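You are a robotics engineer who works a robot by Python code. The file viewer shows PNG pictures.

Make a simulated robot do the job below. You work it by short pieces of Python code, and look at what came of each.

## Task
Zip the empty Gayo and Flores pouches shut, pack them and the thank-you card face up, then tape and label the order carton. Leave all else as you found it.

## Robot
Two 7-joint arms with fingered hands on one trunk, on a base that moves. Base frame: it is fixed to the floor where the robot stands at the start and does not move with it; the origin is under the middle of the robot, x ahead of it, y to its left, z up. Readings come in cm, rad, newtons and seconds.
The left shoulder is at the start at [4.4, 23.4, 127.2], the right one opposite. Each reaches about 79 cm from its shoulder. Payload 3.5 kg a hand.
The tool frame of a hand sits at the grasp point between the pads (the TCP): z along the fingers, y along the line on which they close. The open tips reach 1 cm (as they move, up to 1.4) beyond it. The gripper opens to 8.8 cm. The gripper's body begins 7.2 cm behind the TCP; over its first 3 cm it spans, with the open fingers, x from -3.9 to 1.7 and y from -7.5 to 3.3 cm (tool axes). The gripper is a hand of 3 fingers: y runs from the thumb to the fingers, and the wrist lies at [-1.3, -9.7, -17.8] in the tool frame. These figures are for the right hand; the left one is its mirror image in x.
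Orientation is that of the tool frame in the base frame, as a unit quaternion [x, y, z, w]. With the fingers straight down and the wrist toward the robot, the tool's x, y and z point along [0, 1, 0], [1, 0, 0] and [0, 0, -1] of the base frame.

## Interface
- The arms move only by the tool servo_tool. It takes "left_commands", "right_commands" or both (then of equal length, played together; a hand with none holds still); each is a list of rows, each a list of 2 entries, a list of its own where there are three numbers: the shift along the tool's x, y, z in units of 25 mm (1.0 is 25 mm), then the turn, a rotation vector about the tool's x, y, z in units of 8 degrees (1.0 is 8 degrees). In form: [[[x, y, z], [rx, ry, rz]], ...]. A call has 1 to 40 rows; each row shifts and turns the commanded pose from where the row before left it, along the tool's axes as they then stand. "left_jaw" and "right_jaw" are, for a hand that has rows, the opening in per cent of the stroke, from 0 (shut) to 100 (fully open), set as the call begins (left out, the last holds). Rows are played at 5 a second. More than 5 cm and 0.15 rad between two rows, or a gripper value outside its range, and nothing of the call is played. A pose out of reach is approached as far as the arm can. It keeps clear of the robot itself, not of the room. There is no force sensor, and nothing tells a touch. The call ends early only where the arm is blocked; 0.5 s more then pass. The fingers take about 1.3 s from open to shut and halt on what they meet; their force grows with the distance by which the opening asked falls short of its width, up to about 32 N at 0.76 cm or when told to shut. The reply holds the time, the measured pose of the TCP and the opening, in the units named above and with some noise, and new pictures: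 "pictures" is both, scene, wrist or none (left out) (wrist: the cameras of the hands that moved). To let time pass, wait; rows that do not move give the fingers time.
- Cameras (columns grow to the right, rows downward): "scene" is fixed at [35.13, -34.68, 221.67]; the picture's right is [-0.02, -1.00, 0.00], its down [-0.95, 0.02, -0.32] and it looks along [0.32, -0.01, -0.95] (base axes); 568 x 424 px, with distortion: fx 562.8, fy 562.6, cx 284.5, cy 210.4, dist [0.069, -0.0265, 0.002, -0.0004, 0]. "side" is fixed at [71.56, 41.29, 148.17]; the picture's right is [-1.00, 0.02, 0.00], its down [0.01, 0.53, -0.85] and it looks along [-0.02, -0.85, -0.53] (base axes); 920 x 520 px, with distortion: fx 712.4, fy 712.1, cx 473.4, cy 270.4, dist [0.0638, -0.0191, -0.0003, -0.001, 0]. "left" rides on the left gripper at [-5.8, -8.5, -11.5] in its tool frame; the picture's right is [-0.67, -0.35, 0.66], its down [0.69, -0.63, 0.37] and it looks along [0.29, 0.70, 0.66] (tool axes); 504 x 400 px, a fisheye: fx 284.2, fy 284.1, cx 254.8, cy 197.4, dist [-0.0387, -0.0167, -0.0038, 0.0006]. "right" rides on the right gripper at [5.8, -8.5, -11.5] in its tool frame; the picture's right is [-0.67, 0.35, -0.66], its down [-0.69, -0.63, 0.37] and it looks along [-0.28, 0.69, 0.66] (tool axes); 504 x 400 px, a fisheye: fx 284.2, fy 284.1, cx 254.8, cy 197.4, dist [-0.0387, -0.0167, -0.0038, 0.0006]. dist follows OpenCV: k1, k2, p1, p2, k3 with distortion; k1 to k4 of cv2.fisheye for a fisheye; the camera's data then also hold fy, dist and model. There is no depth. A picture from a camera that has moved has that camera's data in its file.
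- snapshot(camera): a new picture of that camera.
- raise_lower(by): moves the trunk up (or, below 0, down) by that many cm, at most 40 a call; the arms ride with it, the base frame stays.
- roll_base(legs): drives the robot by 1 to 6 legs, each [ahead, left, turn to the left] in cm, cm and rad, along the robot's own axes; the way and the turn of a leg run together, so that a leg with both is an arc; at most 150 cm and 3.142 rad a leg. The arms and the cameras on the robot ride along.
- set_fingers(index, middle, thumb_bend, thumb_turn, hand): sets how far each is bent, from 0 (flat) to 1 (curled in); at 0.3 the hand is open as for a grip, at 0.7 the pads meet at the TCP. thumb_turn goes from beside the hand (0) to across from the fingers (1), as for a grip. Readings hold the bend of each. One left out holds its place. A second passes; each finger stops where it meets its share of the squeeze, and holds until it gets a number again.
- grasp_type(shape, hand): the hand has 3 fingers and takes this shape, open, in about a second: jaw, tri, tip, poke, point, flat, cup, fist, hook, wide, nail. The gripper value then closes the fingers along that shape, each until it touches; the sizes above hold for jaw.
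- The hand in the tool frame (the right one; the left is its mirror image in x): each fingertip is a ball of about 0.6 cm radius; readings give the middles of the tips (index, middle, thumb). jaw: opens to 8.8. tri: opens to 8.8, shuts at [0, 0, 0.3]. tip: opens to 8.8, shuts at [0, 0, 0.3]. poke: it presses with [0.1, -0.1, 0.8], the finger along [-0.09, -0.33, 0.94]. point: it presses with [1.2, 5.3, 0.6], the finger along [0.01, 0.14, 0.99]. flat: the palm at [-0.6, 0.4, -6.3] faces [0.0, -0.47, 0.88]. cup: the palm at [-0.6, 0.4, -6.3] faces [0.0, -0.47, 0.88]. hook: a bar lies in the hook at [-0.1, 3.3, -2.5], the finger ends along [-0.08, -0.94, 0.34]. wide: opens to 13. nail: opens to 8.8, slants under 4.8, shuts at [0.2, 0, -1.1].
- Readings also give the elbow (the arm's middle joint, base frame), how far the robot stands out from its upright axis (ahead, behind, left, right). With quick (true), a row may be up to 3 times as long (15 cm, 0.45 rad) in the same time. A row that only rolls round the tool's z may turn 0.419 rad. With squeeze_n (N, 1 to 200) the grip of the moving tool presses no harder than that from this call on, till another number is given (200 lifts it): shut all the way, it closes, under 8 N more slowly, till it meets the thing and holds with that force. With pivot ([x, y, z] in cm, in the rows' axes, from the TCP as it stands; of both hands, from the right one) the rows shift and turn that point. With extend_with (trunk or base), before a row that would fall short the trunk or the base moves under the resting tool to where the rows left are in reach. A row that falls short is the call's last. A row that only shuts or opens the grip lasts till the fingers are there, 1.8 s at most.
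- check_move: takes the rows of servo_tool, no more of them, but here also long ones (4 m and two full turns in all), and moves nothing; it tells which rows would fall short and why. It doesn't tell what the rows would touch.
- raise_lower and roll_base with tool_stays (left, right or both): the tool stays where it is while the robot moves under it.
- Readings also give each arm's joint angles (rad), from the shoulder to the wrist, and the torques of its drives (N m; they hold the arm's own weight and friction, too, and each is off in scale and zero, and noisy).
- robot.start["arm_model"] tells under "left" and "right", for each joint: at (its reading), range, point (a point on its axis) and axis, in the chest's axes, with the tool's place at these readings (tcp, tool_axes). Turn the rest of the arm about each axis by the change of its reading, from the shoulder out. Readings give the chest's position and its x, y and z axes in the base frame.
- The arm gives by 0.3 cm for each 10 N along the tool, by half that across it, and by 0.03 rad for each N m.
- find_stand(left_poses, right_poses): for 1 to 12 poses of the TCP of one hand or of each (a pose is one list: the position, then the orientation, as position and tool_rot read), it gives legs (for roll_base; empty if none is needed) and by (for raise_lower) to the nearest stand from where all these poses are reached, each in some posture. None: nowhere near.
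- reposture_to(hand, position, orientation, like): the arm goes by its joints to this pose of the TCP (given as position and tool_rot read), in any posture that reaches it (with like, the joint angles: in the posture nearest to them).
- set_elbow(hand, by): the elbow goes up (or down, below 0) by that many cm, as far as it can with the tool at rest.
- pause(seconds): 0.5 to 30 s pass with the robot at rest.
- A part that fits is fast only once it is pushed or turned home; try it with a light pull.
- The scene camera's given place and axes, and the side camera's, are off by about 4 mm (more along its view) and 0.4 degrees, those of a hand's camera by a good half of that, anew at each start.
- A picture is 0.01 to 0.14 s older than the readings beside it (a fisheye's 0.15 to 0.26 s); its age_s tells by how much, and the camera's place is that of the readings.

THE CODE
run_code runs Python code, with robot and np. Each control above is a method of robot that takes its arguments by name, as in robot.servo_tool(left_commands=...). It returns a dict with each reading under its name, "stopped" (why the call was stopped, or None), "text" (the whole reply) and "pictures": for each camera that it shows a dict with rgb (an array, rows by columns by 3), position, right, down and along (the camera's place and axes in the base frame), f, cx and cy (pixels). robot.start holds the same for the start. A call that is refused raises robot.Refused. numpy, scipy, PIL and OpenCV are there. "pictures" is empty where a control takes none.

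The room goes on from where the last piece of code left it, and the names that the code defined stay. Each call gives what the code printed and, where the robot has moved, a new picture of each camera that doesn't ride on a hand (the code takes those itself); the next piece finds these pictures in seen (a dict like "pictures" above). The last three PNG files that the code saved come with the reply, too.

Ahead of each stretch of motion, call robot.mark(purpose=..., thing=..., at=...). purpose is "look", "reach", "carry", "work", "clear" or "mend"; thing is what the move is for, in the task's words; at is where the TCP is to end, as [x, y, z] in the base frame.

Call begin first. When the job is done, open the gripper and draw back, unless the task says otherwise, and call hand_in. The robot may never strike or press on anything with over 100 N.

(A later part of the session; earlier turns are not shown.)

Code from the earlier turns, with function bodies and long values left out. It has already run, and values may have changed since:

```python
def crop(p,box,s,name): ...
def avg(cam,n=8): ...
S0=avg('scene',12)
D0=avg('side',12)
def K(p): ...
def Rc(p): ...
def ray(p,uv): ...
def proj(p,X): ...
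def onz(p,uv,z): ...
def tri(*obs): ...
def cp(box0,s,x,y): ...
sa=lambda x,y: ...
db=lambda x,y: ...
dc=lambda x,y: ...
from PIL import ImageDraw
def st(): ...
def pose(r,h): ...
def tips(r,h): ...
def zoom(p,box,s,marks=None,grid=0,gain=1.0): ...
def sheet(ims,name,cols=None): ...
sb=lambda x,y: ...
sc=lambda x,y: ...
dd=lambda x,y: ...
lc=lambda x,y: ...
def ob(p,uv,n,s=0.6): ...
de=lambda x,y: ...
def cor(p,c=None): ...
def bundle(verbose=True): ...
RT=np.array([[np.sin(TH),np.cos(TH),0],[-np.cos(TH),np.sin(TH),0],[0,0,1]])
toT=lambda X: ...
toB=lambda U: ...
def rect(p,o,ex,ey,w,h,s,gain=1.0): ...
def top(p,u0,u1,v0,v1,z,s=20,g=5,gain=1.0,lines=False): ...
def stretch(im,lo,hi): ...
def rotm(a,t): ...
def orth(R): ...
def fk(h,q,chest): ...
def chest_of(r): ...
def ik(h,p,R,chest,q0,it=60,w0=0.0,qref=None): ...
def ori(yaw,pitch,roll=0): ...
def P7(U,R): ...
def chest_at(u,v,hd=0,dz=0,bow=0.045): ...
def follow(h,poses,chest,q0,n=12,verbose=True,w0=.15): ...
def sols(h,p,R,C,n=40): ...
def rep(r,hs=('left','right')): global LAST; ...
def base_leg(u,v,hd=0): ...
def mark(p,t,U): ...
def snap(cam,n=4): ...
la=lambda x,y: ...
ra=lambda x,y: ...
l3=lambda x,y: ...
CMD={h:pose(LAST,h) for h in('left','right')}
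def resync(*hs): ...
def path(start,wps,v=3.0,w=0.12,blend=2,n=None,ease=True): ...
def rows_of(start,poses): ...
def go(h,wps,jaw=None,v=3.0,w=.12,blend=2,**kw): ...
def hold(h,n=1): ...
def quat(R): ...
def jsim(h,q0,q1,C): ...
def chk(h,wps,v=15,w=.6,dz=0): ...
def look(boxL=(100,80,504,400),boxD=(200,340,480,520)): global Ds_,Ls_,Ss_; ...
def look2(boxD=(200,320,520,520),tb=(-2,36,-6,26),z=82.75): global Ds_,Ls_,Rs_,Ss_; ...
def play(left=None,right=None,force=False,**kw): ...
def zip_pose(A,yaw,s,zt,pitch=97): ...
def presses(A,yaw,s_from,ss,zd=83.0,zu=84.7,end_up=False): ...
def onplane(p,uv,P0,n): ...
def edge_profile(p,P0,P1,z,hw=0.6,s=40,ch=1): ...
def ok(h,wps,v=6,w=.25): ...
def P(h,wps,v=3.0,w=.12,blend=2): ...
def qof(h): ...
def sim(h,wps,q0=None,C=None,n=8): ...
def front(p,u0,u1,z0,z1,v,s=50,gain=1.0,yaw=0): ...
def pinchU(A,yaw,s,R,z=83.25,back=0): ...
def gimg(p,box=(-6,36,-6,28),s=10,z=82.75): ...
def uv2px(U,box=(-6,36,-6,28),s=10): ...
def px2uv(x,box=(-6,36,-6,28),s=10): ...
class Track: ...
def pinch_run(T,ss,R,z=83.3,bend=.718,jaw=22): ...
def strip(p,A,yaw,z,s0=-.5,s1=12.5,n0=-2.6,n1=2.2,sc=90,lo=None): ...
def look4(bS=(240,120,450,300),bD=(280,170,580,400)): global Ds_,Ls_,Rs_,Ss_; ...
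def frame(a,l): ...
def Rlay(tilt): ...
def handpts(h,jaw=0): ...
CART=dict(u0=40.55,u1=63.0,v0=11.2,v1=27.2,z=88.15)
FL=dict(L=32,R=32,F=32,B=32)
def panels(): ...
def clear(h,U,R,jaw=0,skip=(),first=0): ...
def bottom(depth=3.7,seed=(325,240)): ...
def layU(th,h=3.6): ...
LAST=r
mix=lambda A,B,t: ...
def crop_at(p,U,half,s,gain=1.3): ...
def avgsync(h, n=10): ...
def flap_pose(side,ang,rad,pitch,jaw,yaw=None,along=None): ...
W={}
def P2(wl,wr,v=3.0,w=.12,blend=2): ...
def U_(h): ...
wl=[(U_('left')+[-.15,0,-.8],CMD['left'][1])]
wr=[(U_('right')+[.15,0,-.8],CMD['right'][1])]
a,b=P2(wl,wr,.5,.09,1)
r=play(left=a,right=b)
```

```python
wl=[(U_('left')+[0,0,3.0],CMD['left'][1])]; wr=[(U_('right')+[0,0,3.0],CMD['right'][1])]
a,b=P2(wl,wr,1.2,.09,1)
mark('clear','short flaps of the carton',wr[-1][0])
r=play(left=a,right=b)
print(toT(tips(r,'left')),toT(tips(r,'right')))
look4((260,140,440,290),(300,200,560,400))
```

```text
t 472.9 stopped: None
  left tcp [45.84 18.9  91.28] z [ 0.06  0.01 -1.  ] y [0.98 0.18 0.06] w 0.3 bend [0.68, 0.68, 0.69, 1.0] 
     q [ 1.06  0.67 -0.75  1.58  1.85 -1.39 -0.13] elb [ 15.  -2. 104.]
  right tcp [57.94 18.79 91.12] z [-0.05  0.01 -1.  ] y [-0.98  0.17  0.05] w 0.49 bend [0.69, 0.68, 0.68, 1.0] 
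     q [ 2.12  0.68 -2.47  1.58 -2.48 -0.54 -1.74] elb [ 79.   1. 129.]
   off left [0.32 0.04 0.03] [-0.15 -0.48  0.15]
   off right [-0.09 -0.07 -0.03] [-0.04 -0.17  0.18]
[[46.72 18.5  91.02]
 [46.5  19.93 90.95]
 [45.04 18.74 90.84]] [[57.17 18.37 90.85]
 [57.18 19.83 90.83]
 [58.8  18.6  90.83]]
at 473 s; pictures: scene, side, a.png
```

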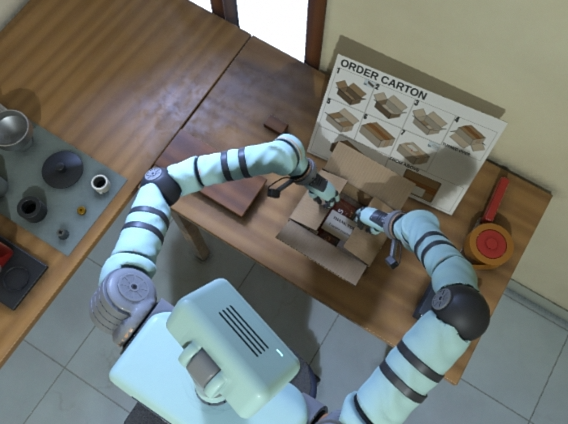

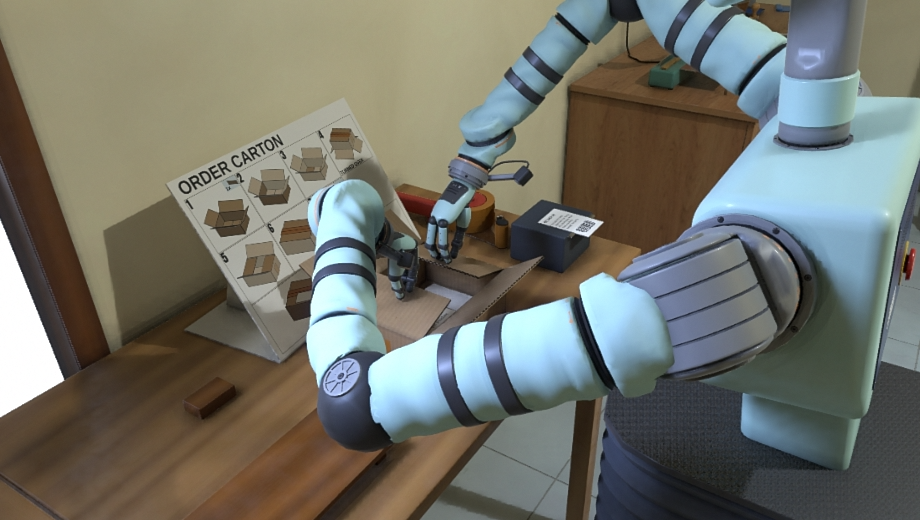

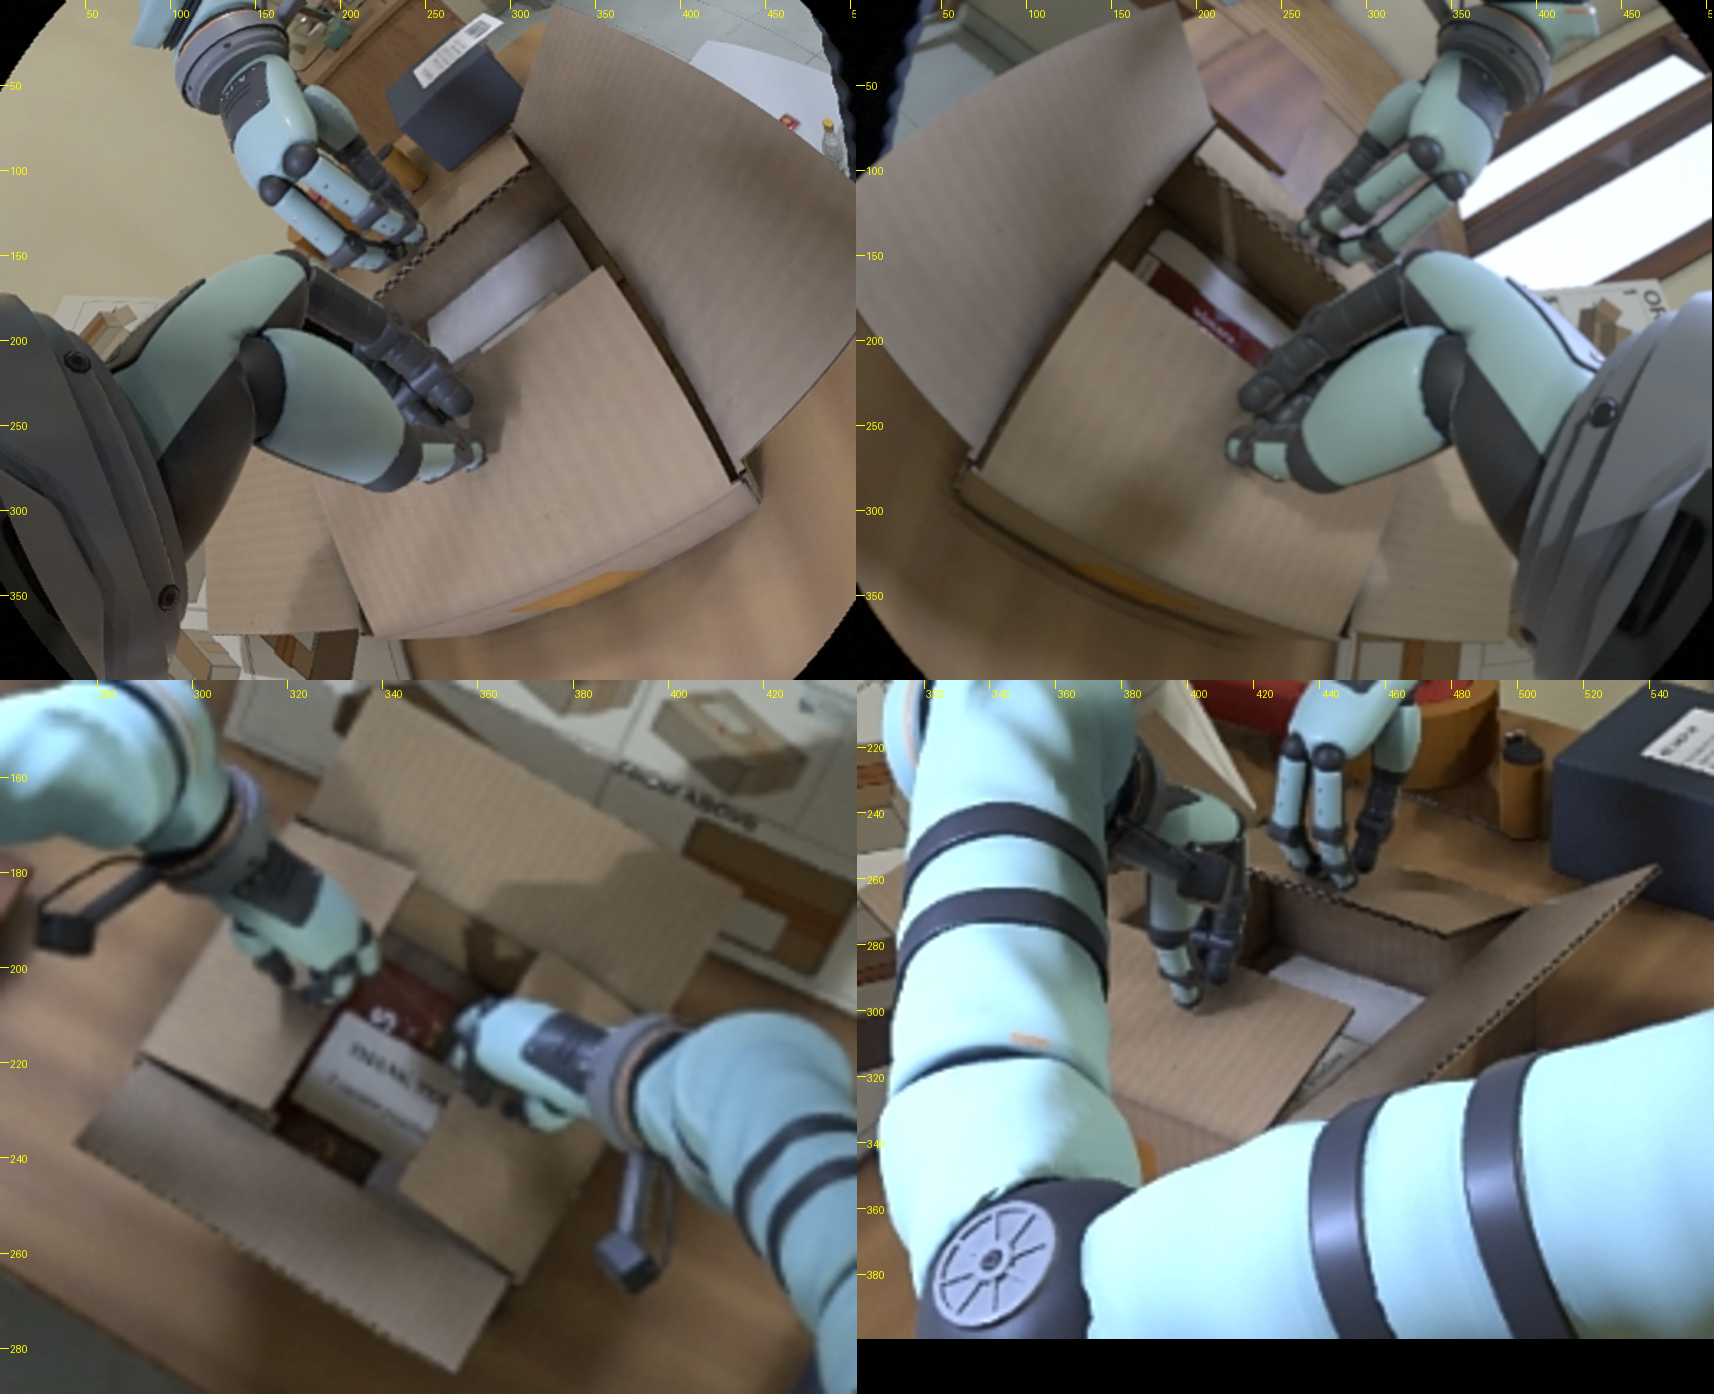

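```python
wl=[(U_('left')+[-1.3,0,2.6],CMD['left'][1])]; wr=[(U_('right')+[1.3,0,2.6],CMD['right'][1])]
a,b=P2(wl,wr,1.2,.09,1)
mark('clear','short flaps of the carton',wr[-1][0])
r=play(left=a,right=b)
print(toT(tips(r,'left')),toT(tips(r,'right')))
look4((260,140,440,290),(300,200,560,400))
```

```text
t 474.2 stopped: None
  left tcp [44.5  18.85 93.7 ] z [ 0.06  0.01 -1.  ] y [0.98 0.18 0.06] w 0.47 bend [0.67, 0.68, 0.67, 1.0] 
     q [ 1.09  0.73 -0.73  1.61  1.91 -1.43 -0.1 ] elb [ 14.  -1. 105.]
  right tcp [59.09 18.79 93.68] z [-0.05  0.01 -1.  ] y [-0.98  0.17  0.05] w 0.5 bend [0.69, 0.68, 0.68, 1.0] 
     q [ 2.19  0.72 -2.5   1.6  -2.48 -0.59 -1.7 ] elb [ 80.  -0. 131.]
   off left [ 0.28 -0.01 -0.15] [-0.15 -0.48  0.15]
   off right [-0.23 -0.07 -0.07] [-0.04 -0.17  0.18]
[[45.36 18.49 93.39]
 [45.16 19.88 93.37]
 [43.71 18.68 93.48]] [[58.21 18.44 93.39]
 [58.33 19.84 93.39]
 [59.96 18.6  93.39]]
at 474 s; pictures: scene, side, a.png
```

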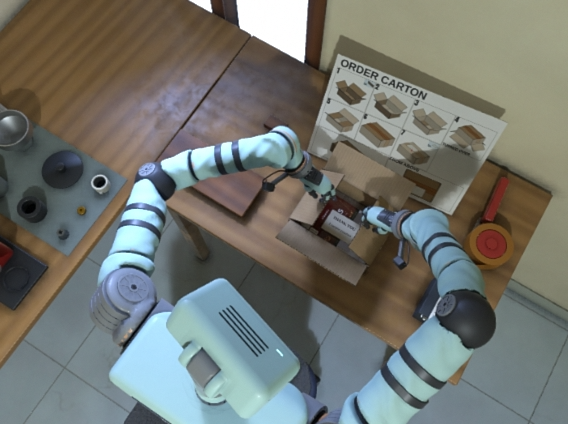

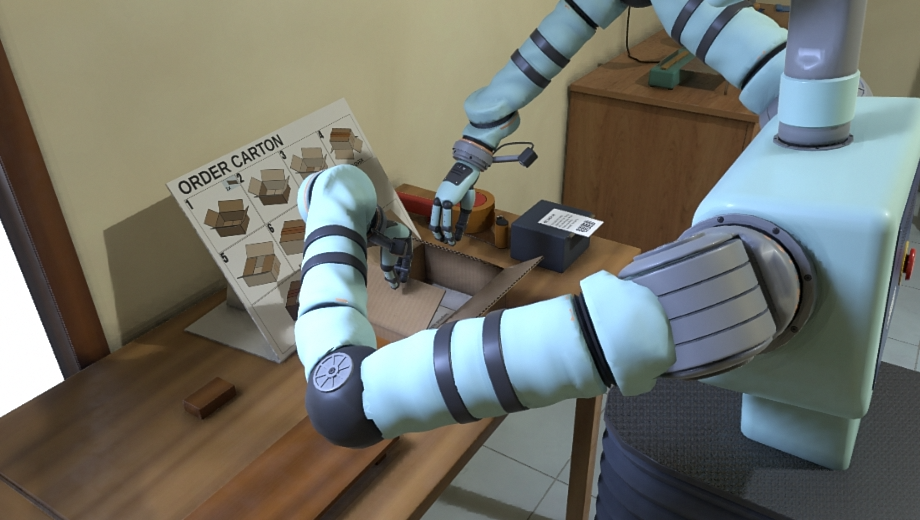

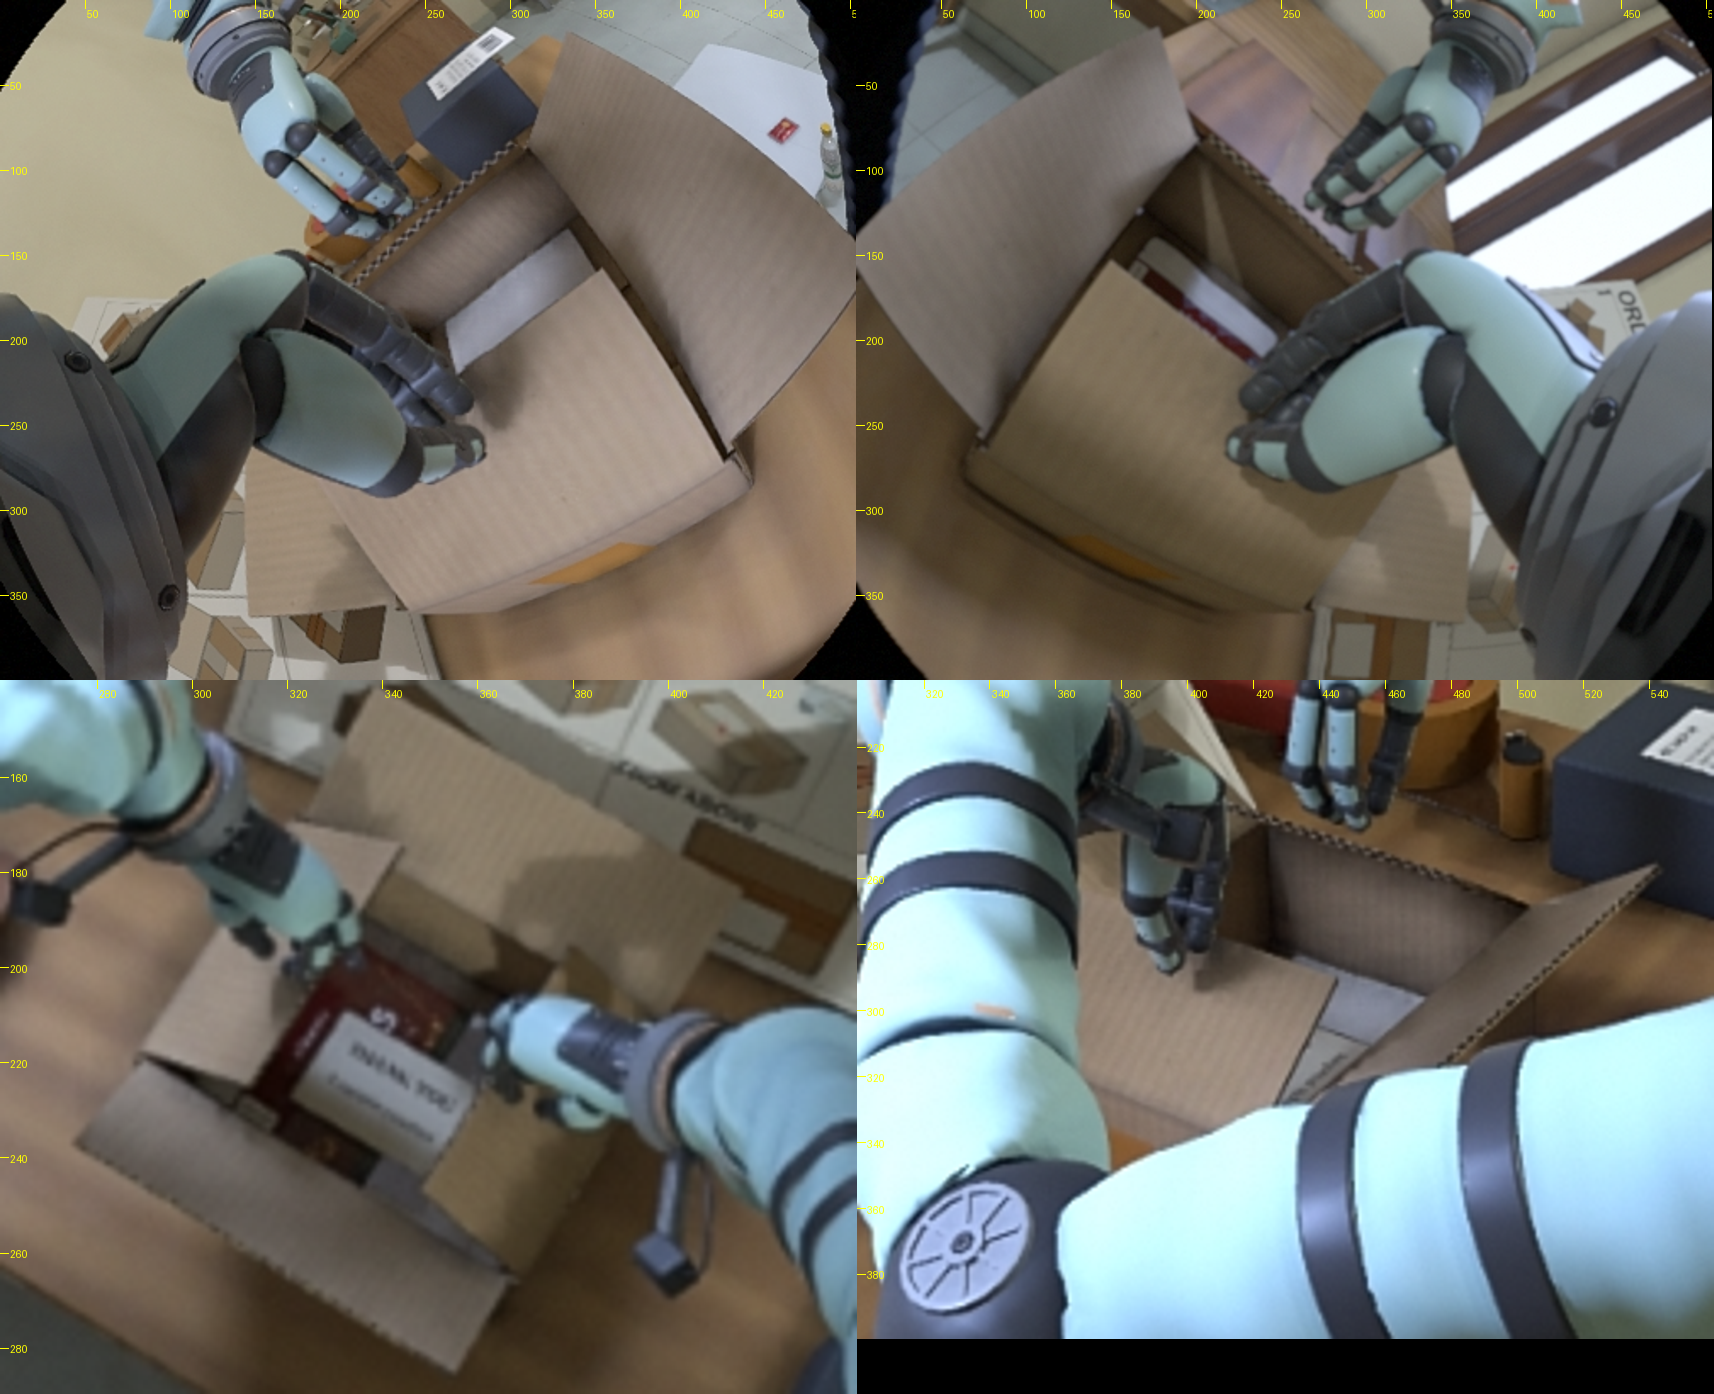

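```python
L,Rr,S,D=snap('left',3),snap('right',3),snap('scene',4),snap('side',4)
def flapc(side,ang,end):
    c=CART; a=np.radians(ang)  # ang: above flat (closed=0)
    if side in'LR':
        s=1 if side=='L' else -1; return np.array([(c['u0'] if s>0 else c['u1'])+s*7.9*np.cos(a),c['v0']+.3 if end==0 else c['v1']-.3,c['z']+7.9*np.sin(a)])
    s=1 if side=='F' else -1; return np.array([c['u0'] if end==0 else c['u1'],(c['v0'] if s>0 else c['v1'])+s*7.9*np.cos(a),c['z']+7.9*np.sin(a)])
def ann(p,box,s,pts,gain=1.3):
    im=zoom(p,box,s,None,0,gain); d=ImageDraw.Draw(im)
    for t,U in pts:
        x,y=proj(cor(p),toB(U)); X=(x-box[0]+.5)*s; Y=(y-box[1]+.5)*s
        d.ellipse([X-2,Y-2,X+2,Y+2],outline='lime'); d.text((X+3,Y-10),str(t),fill='yellow')
    return im
pts=[(a,flapc(sd,a,e)) for sd in'LR' for e in(0,1) for a in(0,20,30,40,50,60)]
sheet([ann(L,(180,40,460,330),3,pts),ann(Rr,(40,40,320,330),3,pts),ann(S,(270,150,410,290),6,pts),ann(D,(360,210,520,360),5.3,pts)],'a.png',2)
```

```text
at 474 s; pictures: a.png
```

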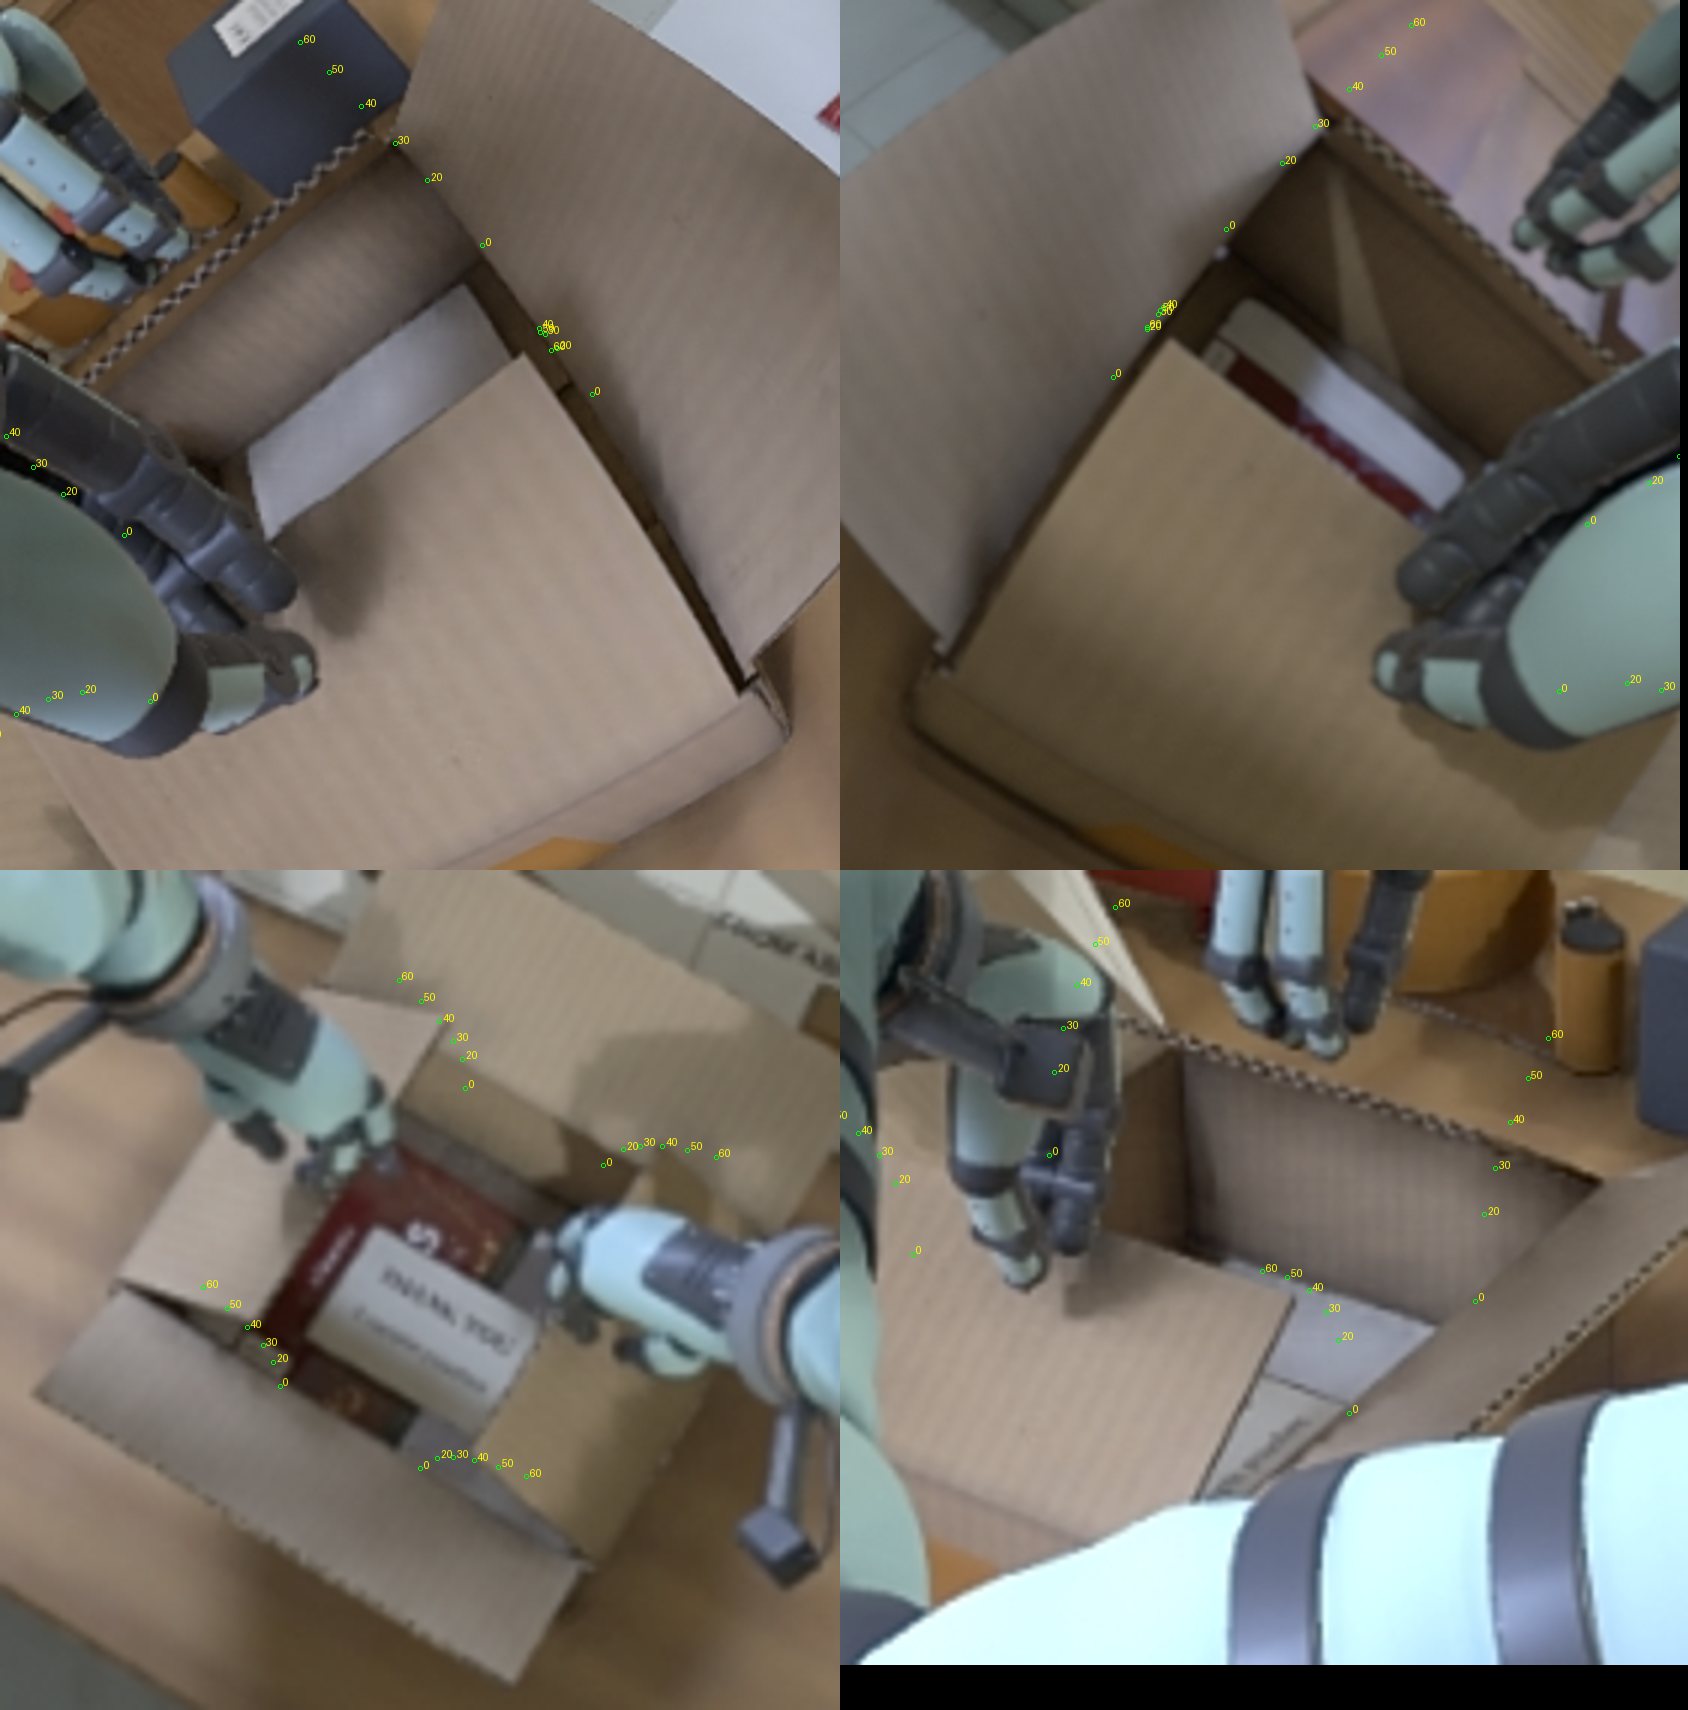

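```python
def crease_pose(h,ang,rad,R,jaw=5,v=18.85):
    # TCP so that the hand just touches the flap bent 'ang' above flat, contact near radius rad
    s=1 if h=='left' else -1; c=CART; u0=c['u0'] if s>0 else c['u1']; a=np.radians(ang)
    t=np.array([s*np.cos(a),0,np.sin(a)]); n=np.array([-s*np.sin(a),0,np.cos(a)]); O=np.array([u0,v,c['z']])
    pts,rr=handpts(h,jaw); X=pts@(RT.T@R).T
    d=X@n-rr; i=np.argmin(d[:13])
    U=O+t*(rad-X[i]@t)+n*(.15-d[i]); U[1]=v
    return U,i
for h in('left','right'):
    for ang in(36,15,-12,-28,-38,-46):
        U,i=crease_pose(h,ang,5.6,CMD[h][1]); FL['L']=FL['R']=180-ang
        print(h,ang,np.round(U,2),i,clear(h,U,CMD[h][1],5))
```

```text
left 36 [43.7  18.85 92.35] 0 {'fL': (-0.0, 0), 'wL': (3.7, 2), 'wF': (7.5, 0)}
left 15 [44.85 18.85 90.63] 0 {'fL': (-0.0, 0), 'wL': (3.3, 2), 'wF': (6.8, 0)}
left -12 [46.98 18.85 88.11] 2 {'fL': (0.0, 2), 'wL': (3.6, 9), 'wB': (5.9, 6)}
left -28 [46.66 18.85 86.57] 2 {'fL': (0.0, 2), 'wL': (2.6, 10), 'wB': (5.6, 7)}
left -38 [46.24 18.85 85.68] 2 {'fL': (0.0, 2), 'wL': (1.7, 10), 'table': (4.7, 2)}
left -46 [47.15 18.85 83.65] 9 {'fL': (0.0, 9), 'wL': (2.2, 10), 'table': (2.7, 2)}
right 36 [59.85 18.85 92.35] 0 {'fR': (0.0, 0), 'wR': (3.7, 2), 'wF': (7.5, 0)}
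right 15 [58.7  18.85 90.63] 0 {'fR': (-0.0, 0), 'wR': (3.3, 2), 'wF': (6.8, 0)}
right -12 [56.57 18.85 88.11] 2 {'fR': (0.0, 2), 'wR': (3.6, 9), 'wB': (5.9, 6)}
right -28 [56.89 18.85 86.57] 2 {'fR': (0.0, 2), 'wR': (2.6, 10), 'wB': (5.6, 7)}
right -38 [57.31 18.85 85.68] 2 {'fR': (0.0, 2), 'wR': (1.7, 10), 'table': (4.7, 2)}
right -46 [56.4  18.85 83.65] 9 {'fR': (0.0, 9), 'wR': (2.2, 10), 'table': (2.7, 2)}
at 474 s; pictures: none, as the robot has not moved
```

```python
def both(u,z): return [(np.array([40.55+u-.3,18.85,z]),CMD['left'][1])],[(np.array([63.0-u+.15,18.85,z]),CMD['right'][1])]
mark('work','short flaps of the carton',[57.4,18.85,84.8])
a1,b1=both(4.9,90.4); a2,b2=both(5.5,87.4)
a,b=P2(a1+a2,b1+b2,1.3,.09,1); r=play(left=a,right=b,quiet=True)
def offs(r): return {h:np.round((pose(r,h)[0]-CMD[h][0])@RT,2) for h in('left','right')}
print(offs(r))
for u,z in((5.55,86.5),(5.6,85.6),(5.65,84.8)):
    if max(x[2] for x in offs(r).values())>.25: print('resists'); break
    a,b=P2(*both(u,z),1.0,.09,0); r=play(left=a,right=b,quiet=True); print(u,z,offs(r))
look4((260,140,440,290),(300,200,560,400))
```

```text
{'left': array([ 0.27, -0.13,  0.06]), 'right': array([-0.1 , -0.14,  0.09])}
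5.55 86.5 {'left': array([ 0.28, -0.13, -0.03]), 'right': array([-0.13, -0.1 , -0.02])}
5.6 85.6 {'left': array([0.35, 0.11, 0.02]), 'right': array([-0.15, -0.09,  0.09])}
5.65 84.8 {'left': array([ 0.26, -0.11, -0.09]), 'right': array([-0.04, -0.15, -0.02])}
at 478 s; pictures: scene, side, a.png
```

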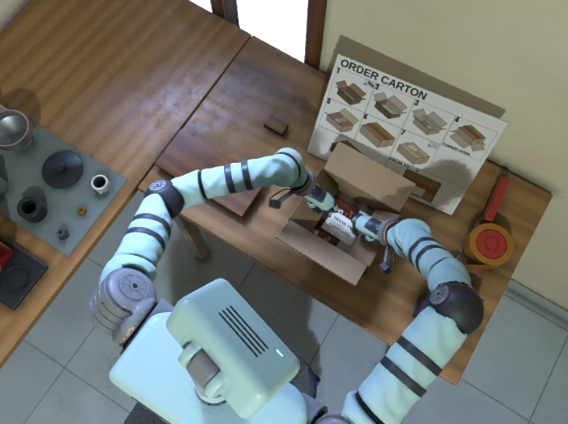

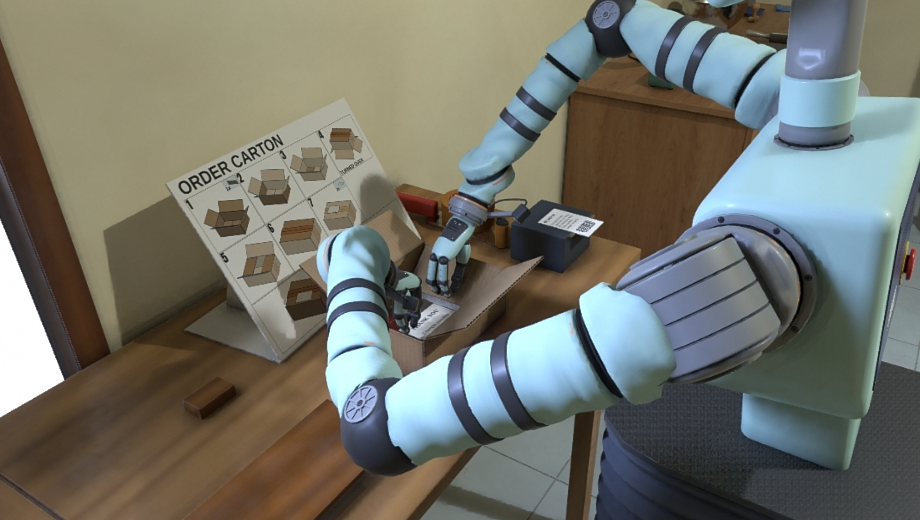

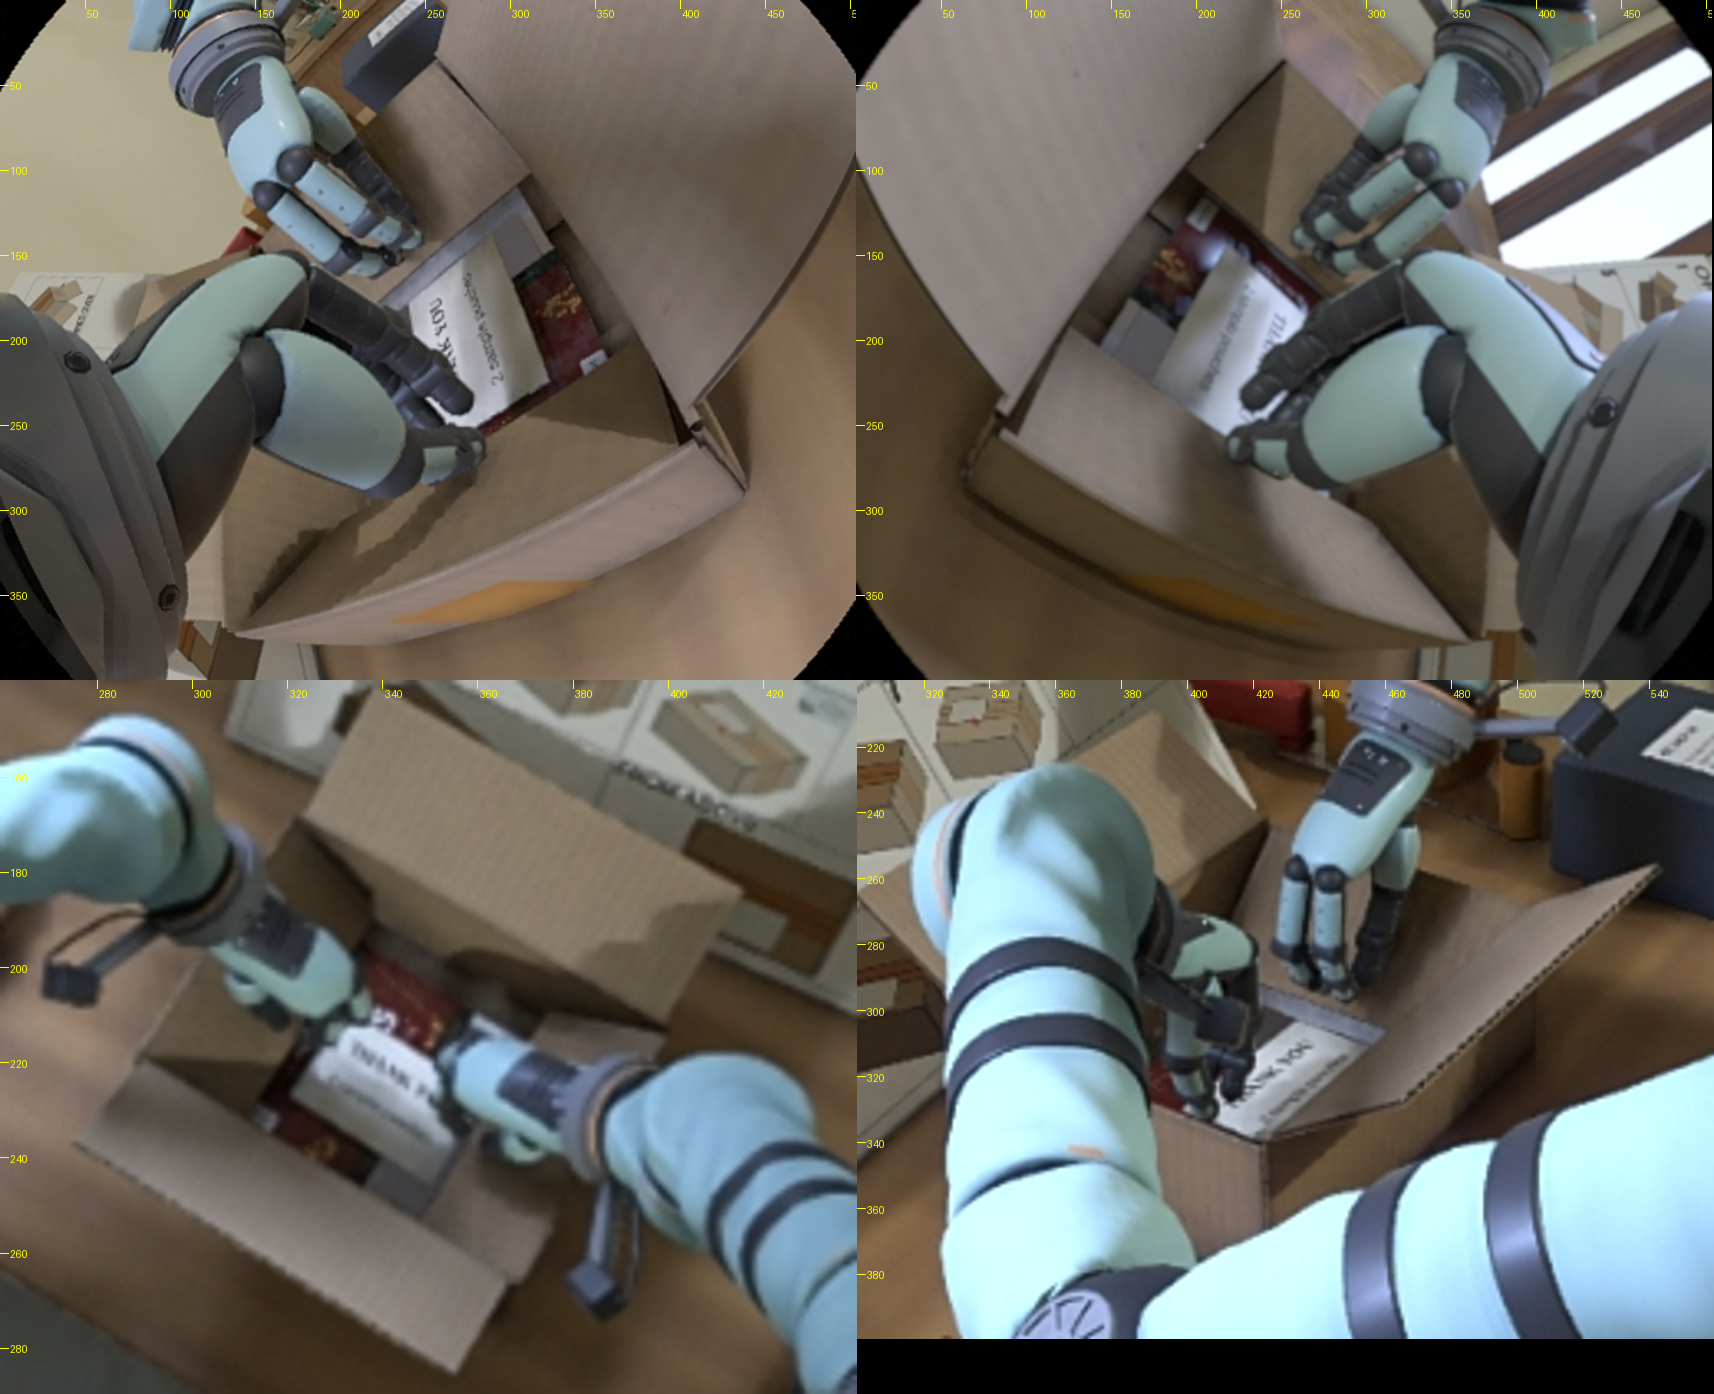

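```python
S,D=snap('scene',12),snap('side',12)
sheet([zoom(S0 if 'cam' in S0 else S,(440,165,540,295),8,None,10,1.4),zoom(D,(385,170,530,270),7,None,10,1.6)],'a.png',2)
sheet([zoom(D0,(385,170,560,280),8,None,10,1.6)],'b.png')
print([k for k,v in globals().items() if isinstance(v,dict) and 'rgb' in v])
```

```text
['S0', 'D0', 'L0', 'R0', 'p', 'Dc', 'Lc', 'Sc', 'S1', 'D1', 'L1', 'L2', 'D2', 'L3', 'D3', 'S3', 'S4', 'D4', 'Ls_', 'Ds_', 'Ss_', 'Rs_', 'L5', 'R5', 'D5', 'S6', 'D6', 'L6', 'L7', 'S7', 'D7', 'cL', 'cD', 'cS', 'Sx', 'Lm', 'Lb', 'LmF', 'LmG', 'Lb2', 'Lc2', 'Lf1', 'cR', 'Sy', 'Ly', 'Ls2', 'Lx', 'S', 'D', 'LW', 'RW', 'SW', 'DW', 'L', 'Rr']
at 478 s; pictures: a.png, b.png
```

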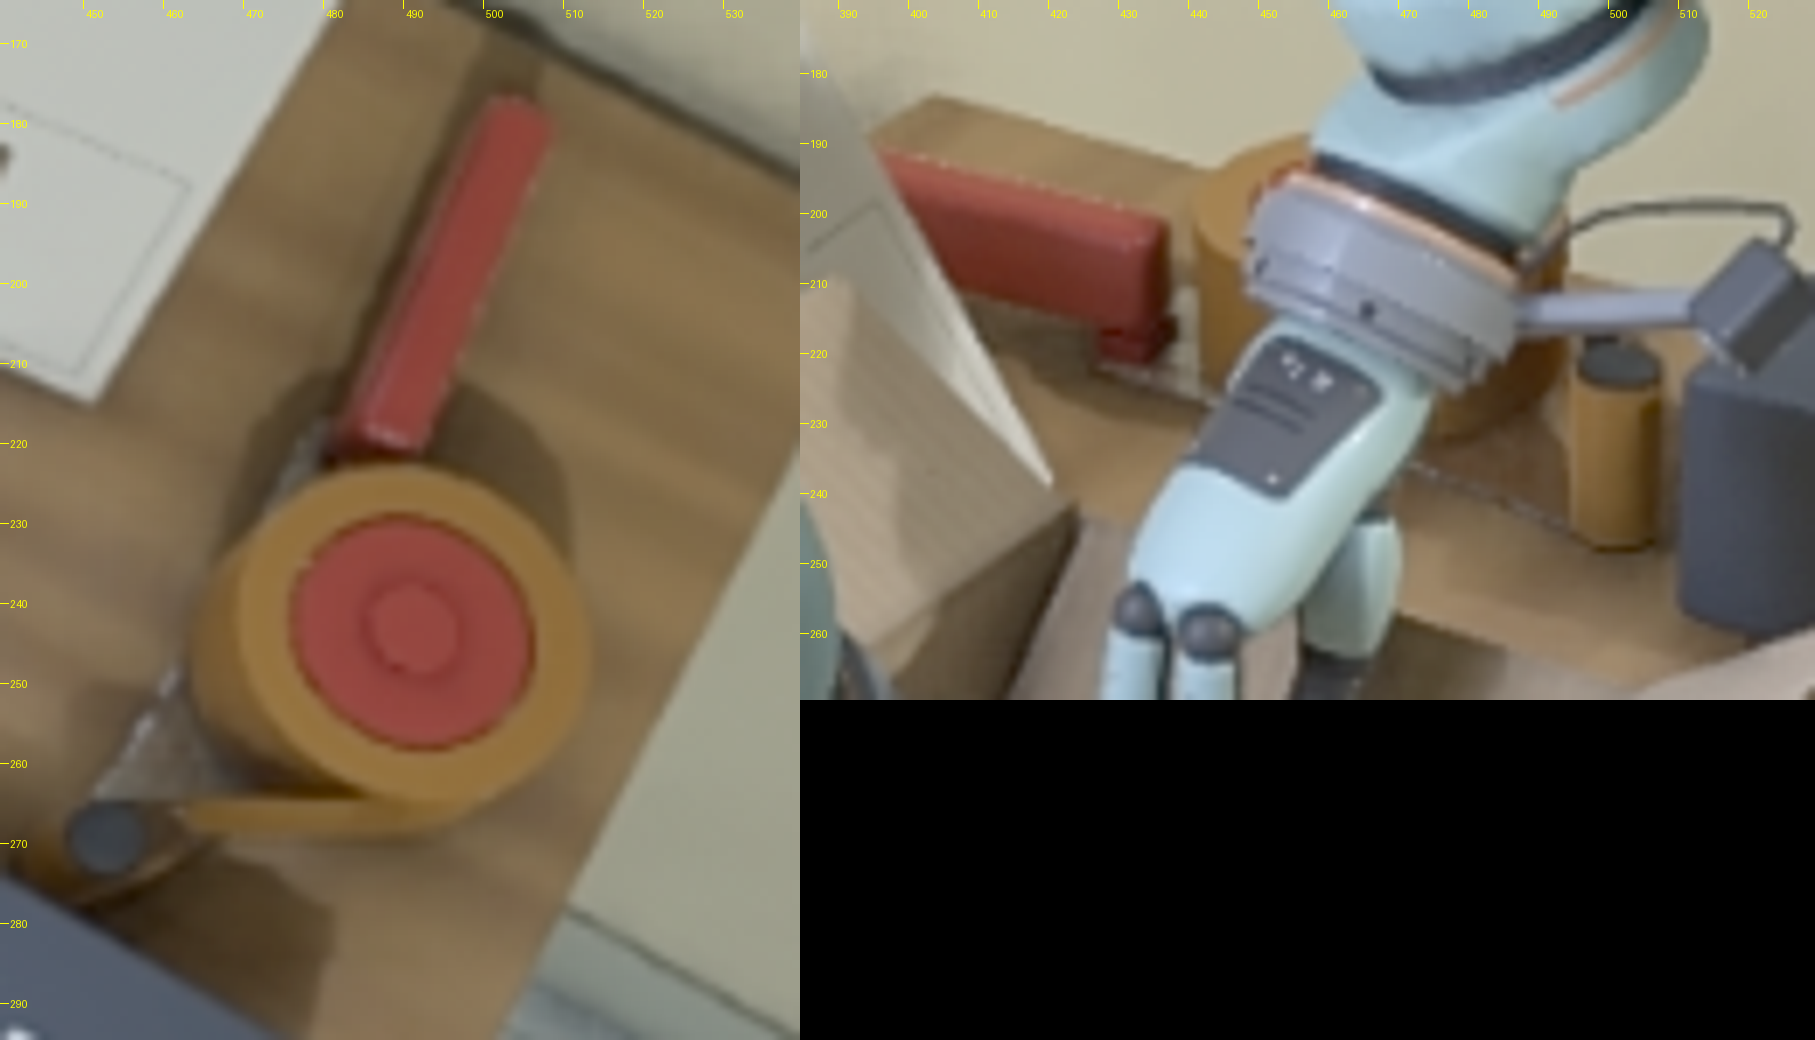

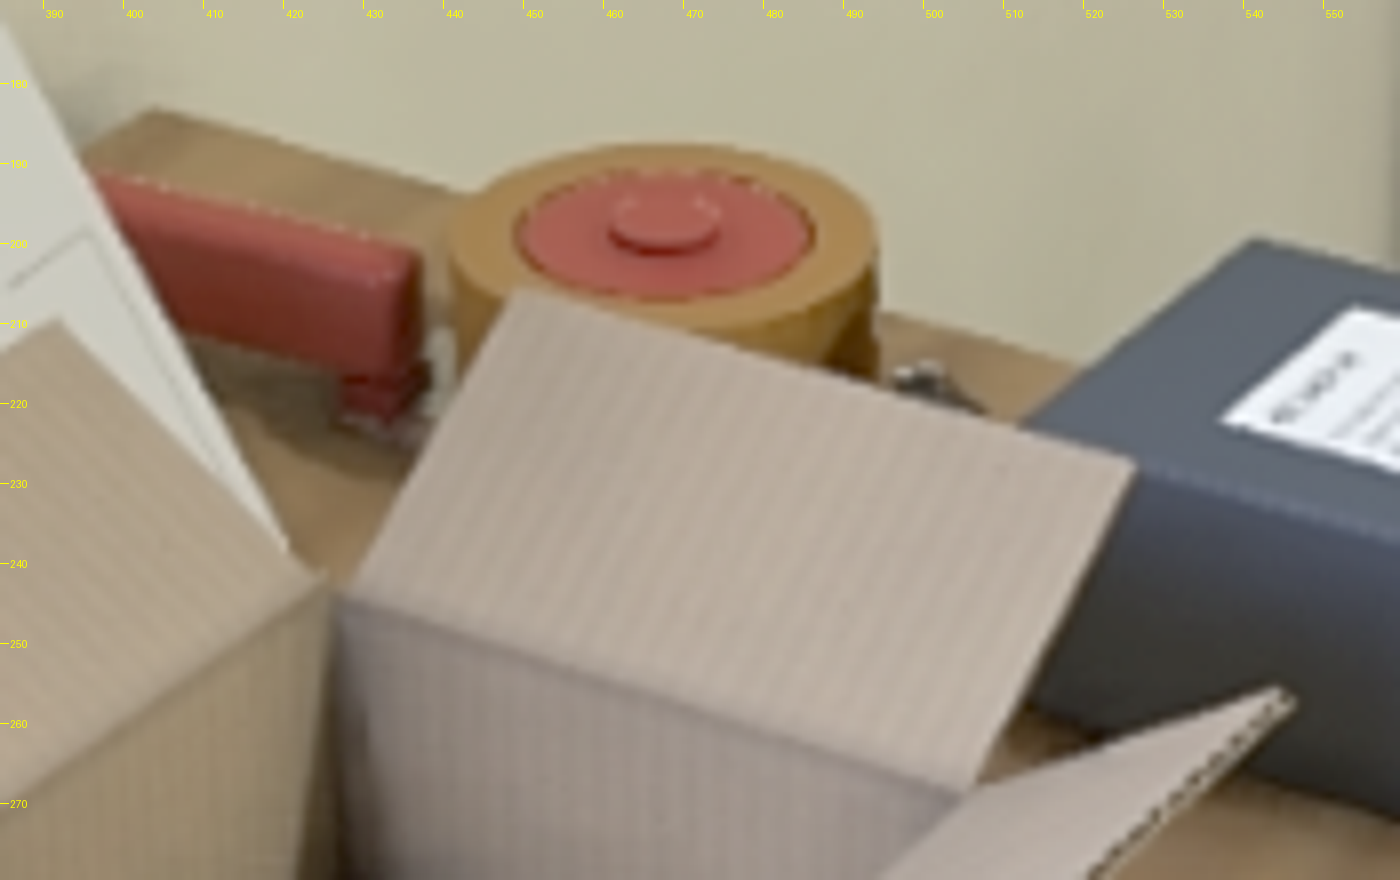

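```python
# gun frame: origin roller axis at mid tape width; a long axis, b roll side, c = a x b (= down when it lies on the table: v x u = -z)
GC=np.array([10.65,4.96,0.]); GB=np.array([1.25,2.0,0]); GH0=np.array([16.65,1.96,0]); GH1=np.array([29.15,.96,0])
def gunR(gam,beta):
    g=np.radians(gam); r=np.array([-np.cos(g),-np.sin(g),0]); z=np.array([0,0,1.]); be=np.radians(beta)
    a=np.cos(be)*r+np.sin(be)*z; b=-np.sin(be)*r+np.cos(be)*z
    return np.stack([a,b,np.cross(a,b)],1),r
def gripG(psi,side):
    # thumb at +b side (side=+1) or opposite; tool z = gun c
    p=np.radians(psi); t=side*np.array([np.sin(p),np.cos(p),0]); y=-t; z=np.array([0,0,1.])
    return np.stack([np.cross(y,z),y,z],1)
def tape_poses(gam,c,psi,side,H=88.5,L=11.25):
    out=[]
    for s,z,be in((-L-1.15,H-4.5,95),(-L-1.15,H,95),(-L,H+1.15,92),(0,H+1.15,80),(L,H+1.15,50),(L+1.15,H,42),(L+1.15,H-4.5,40),(L+1.5,H-4.5,70)):
        G,r=gunR(gam,be); A=np.array([c[0],c[1],z])+s*r
        out.append((A+G@(GC+[0,0,.8]),G@gripG(psi,side),A,G))
    return out
print(gunR(0,0)[0], gunR(90,0)[0])
C=chest_of(LAST); print(toT(C[0]), toT(fk('right',qof('right'),C)[2][1]), toT(fk('right',qof('right'),C)[2][5]))
C=chest_at(50.5,-33.3,0,-10,.135); print(toT(C[0]))
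```

```text
[[-1.  0.  0.]
 [ 0.  0.  1.]
 [ 0.  1. -0.]] [[-0.  0. -1.]
 [-1.  0.  0.]
 [ 0.  1.  0.]]
[ 50.54 -31.88 115.43] [ 73.58 -26.08 117.4 ] [ 67.94  18.06 102.35]
[ 50.5  -34.8  115.33]
at 478 s; pictures: none, as the robot has not moved
```

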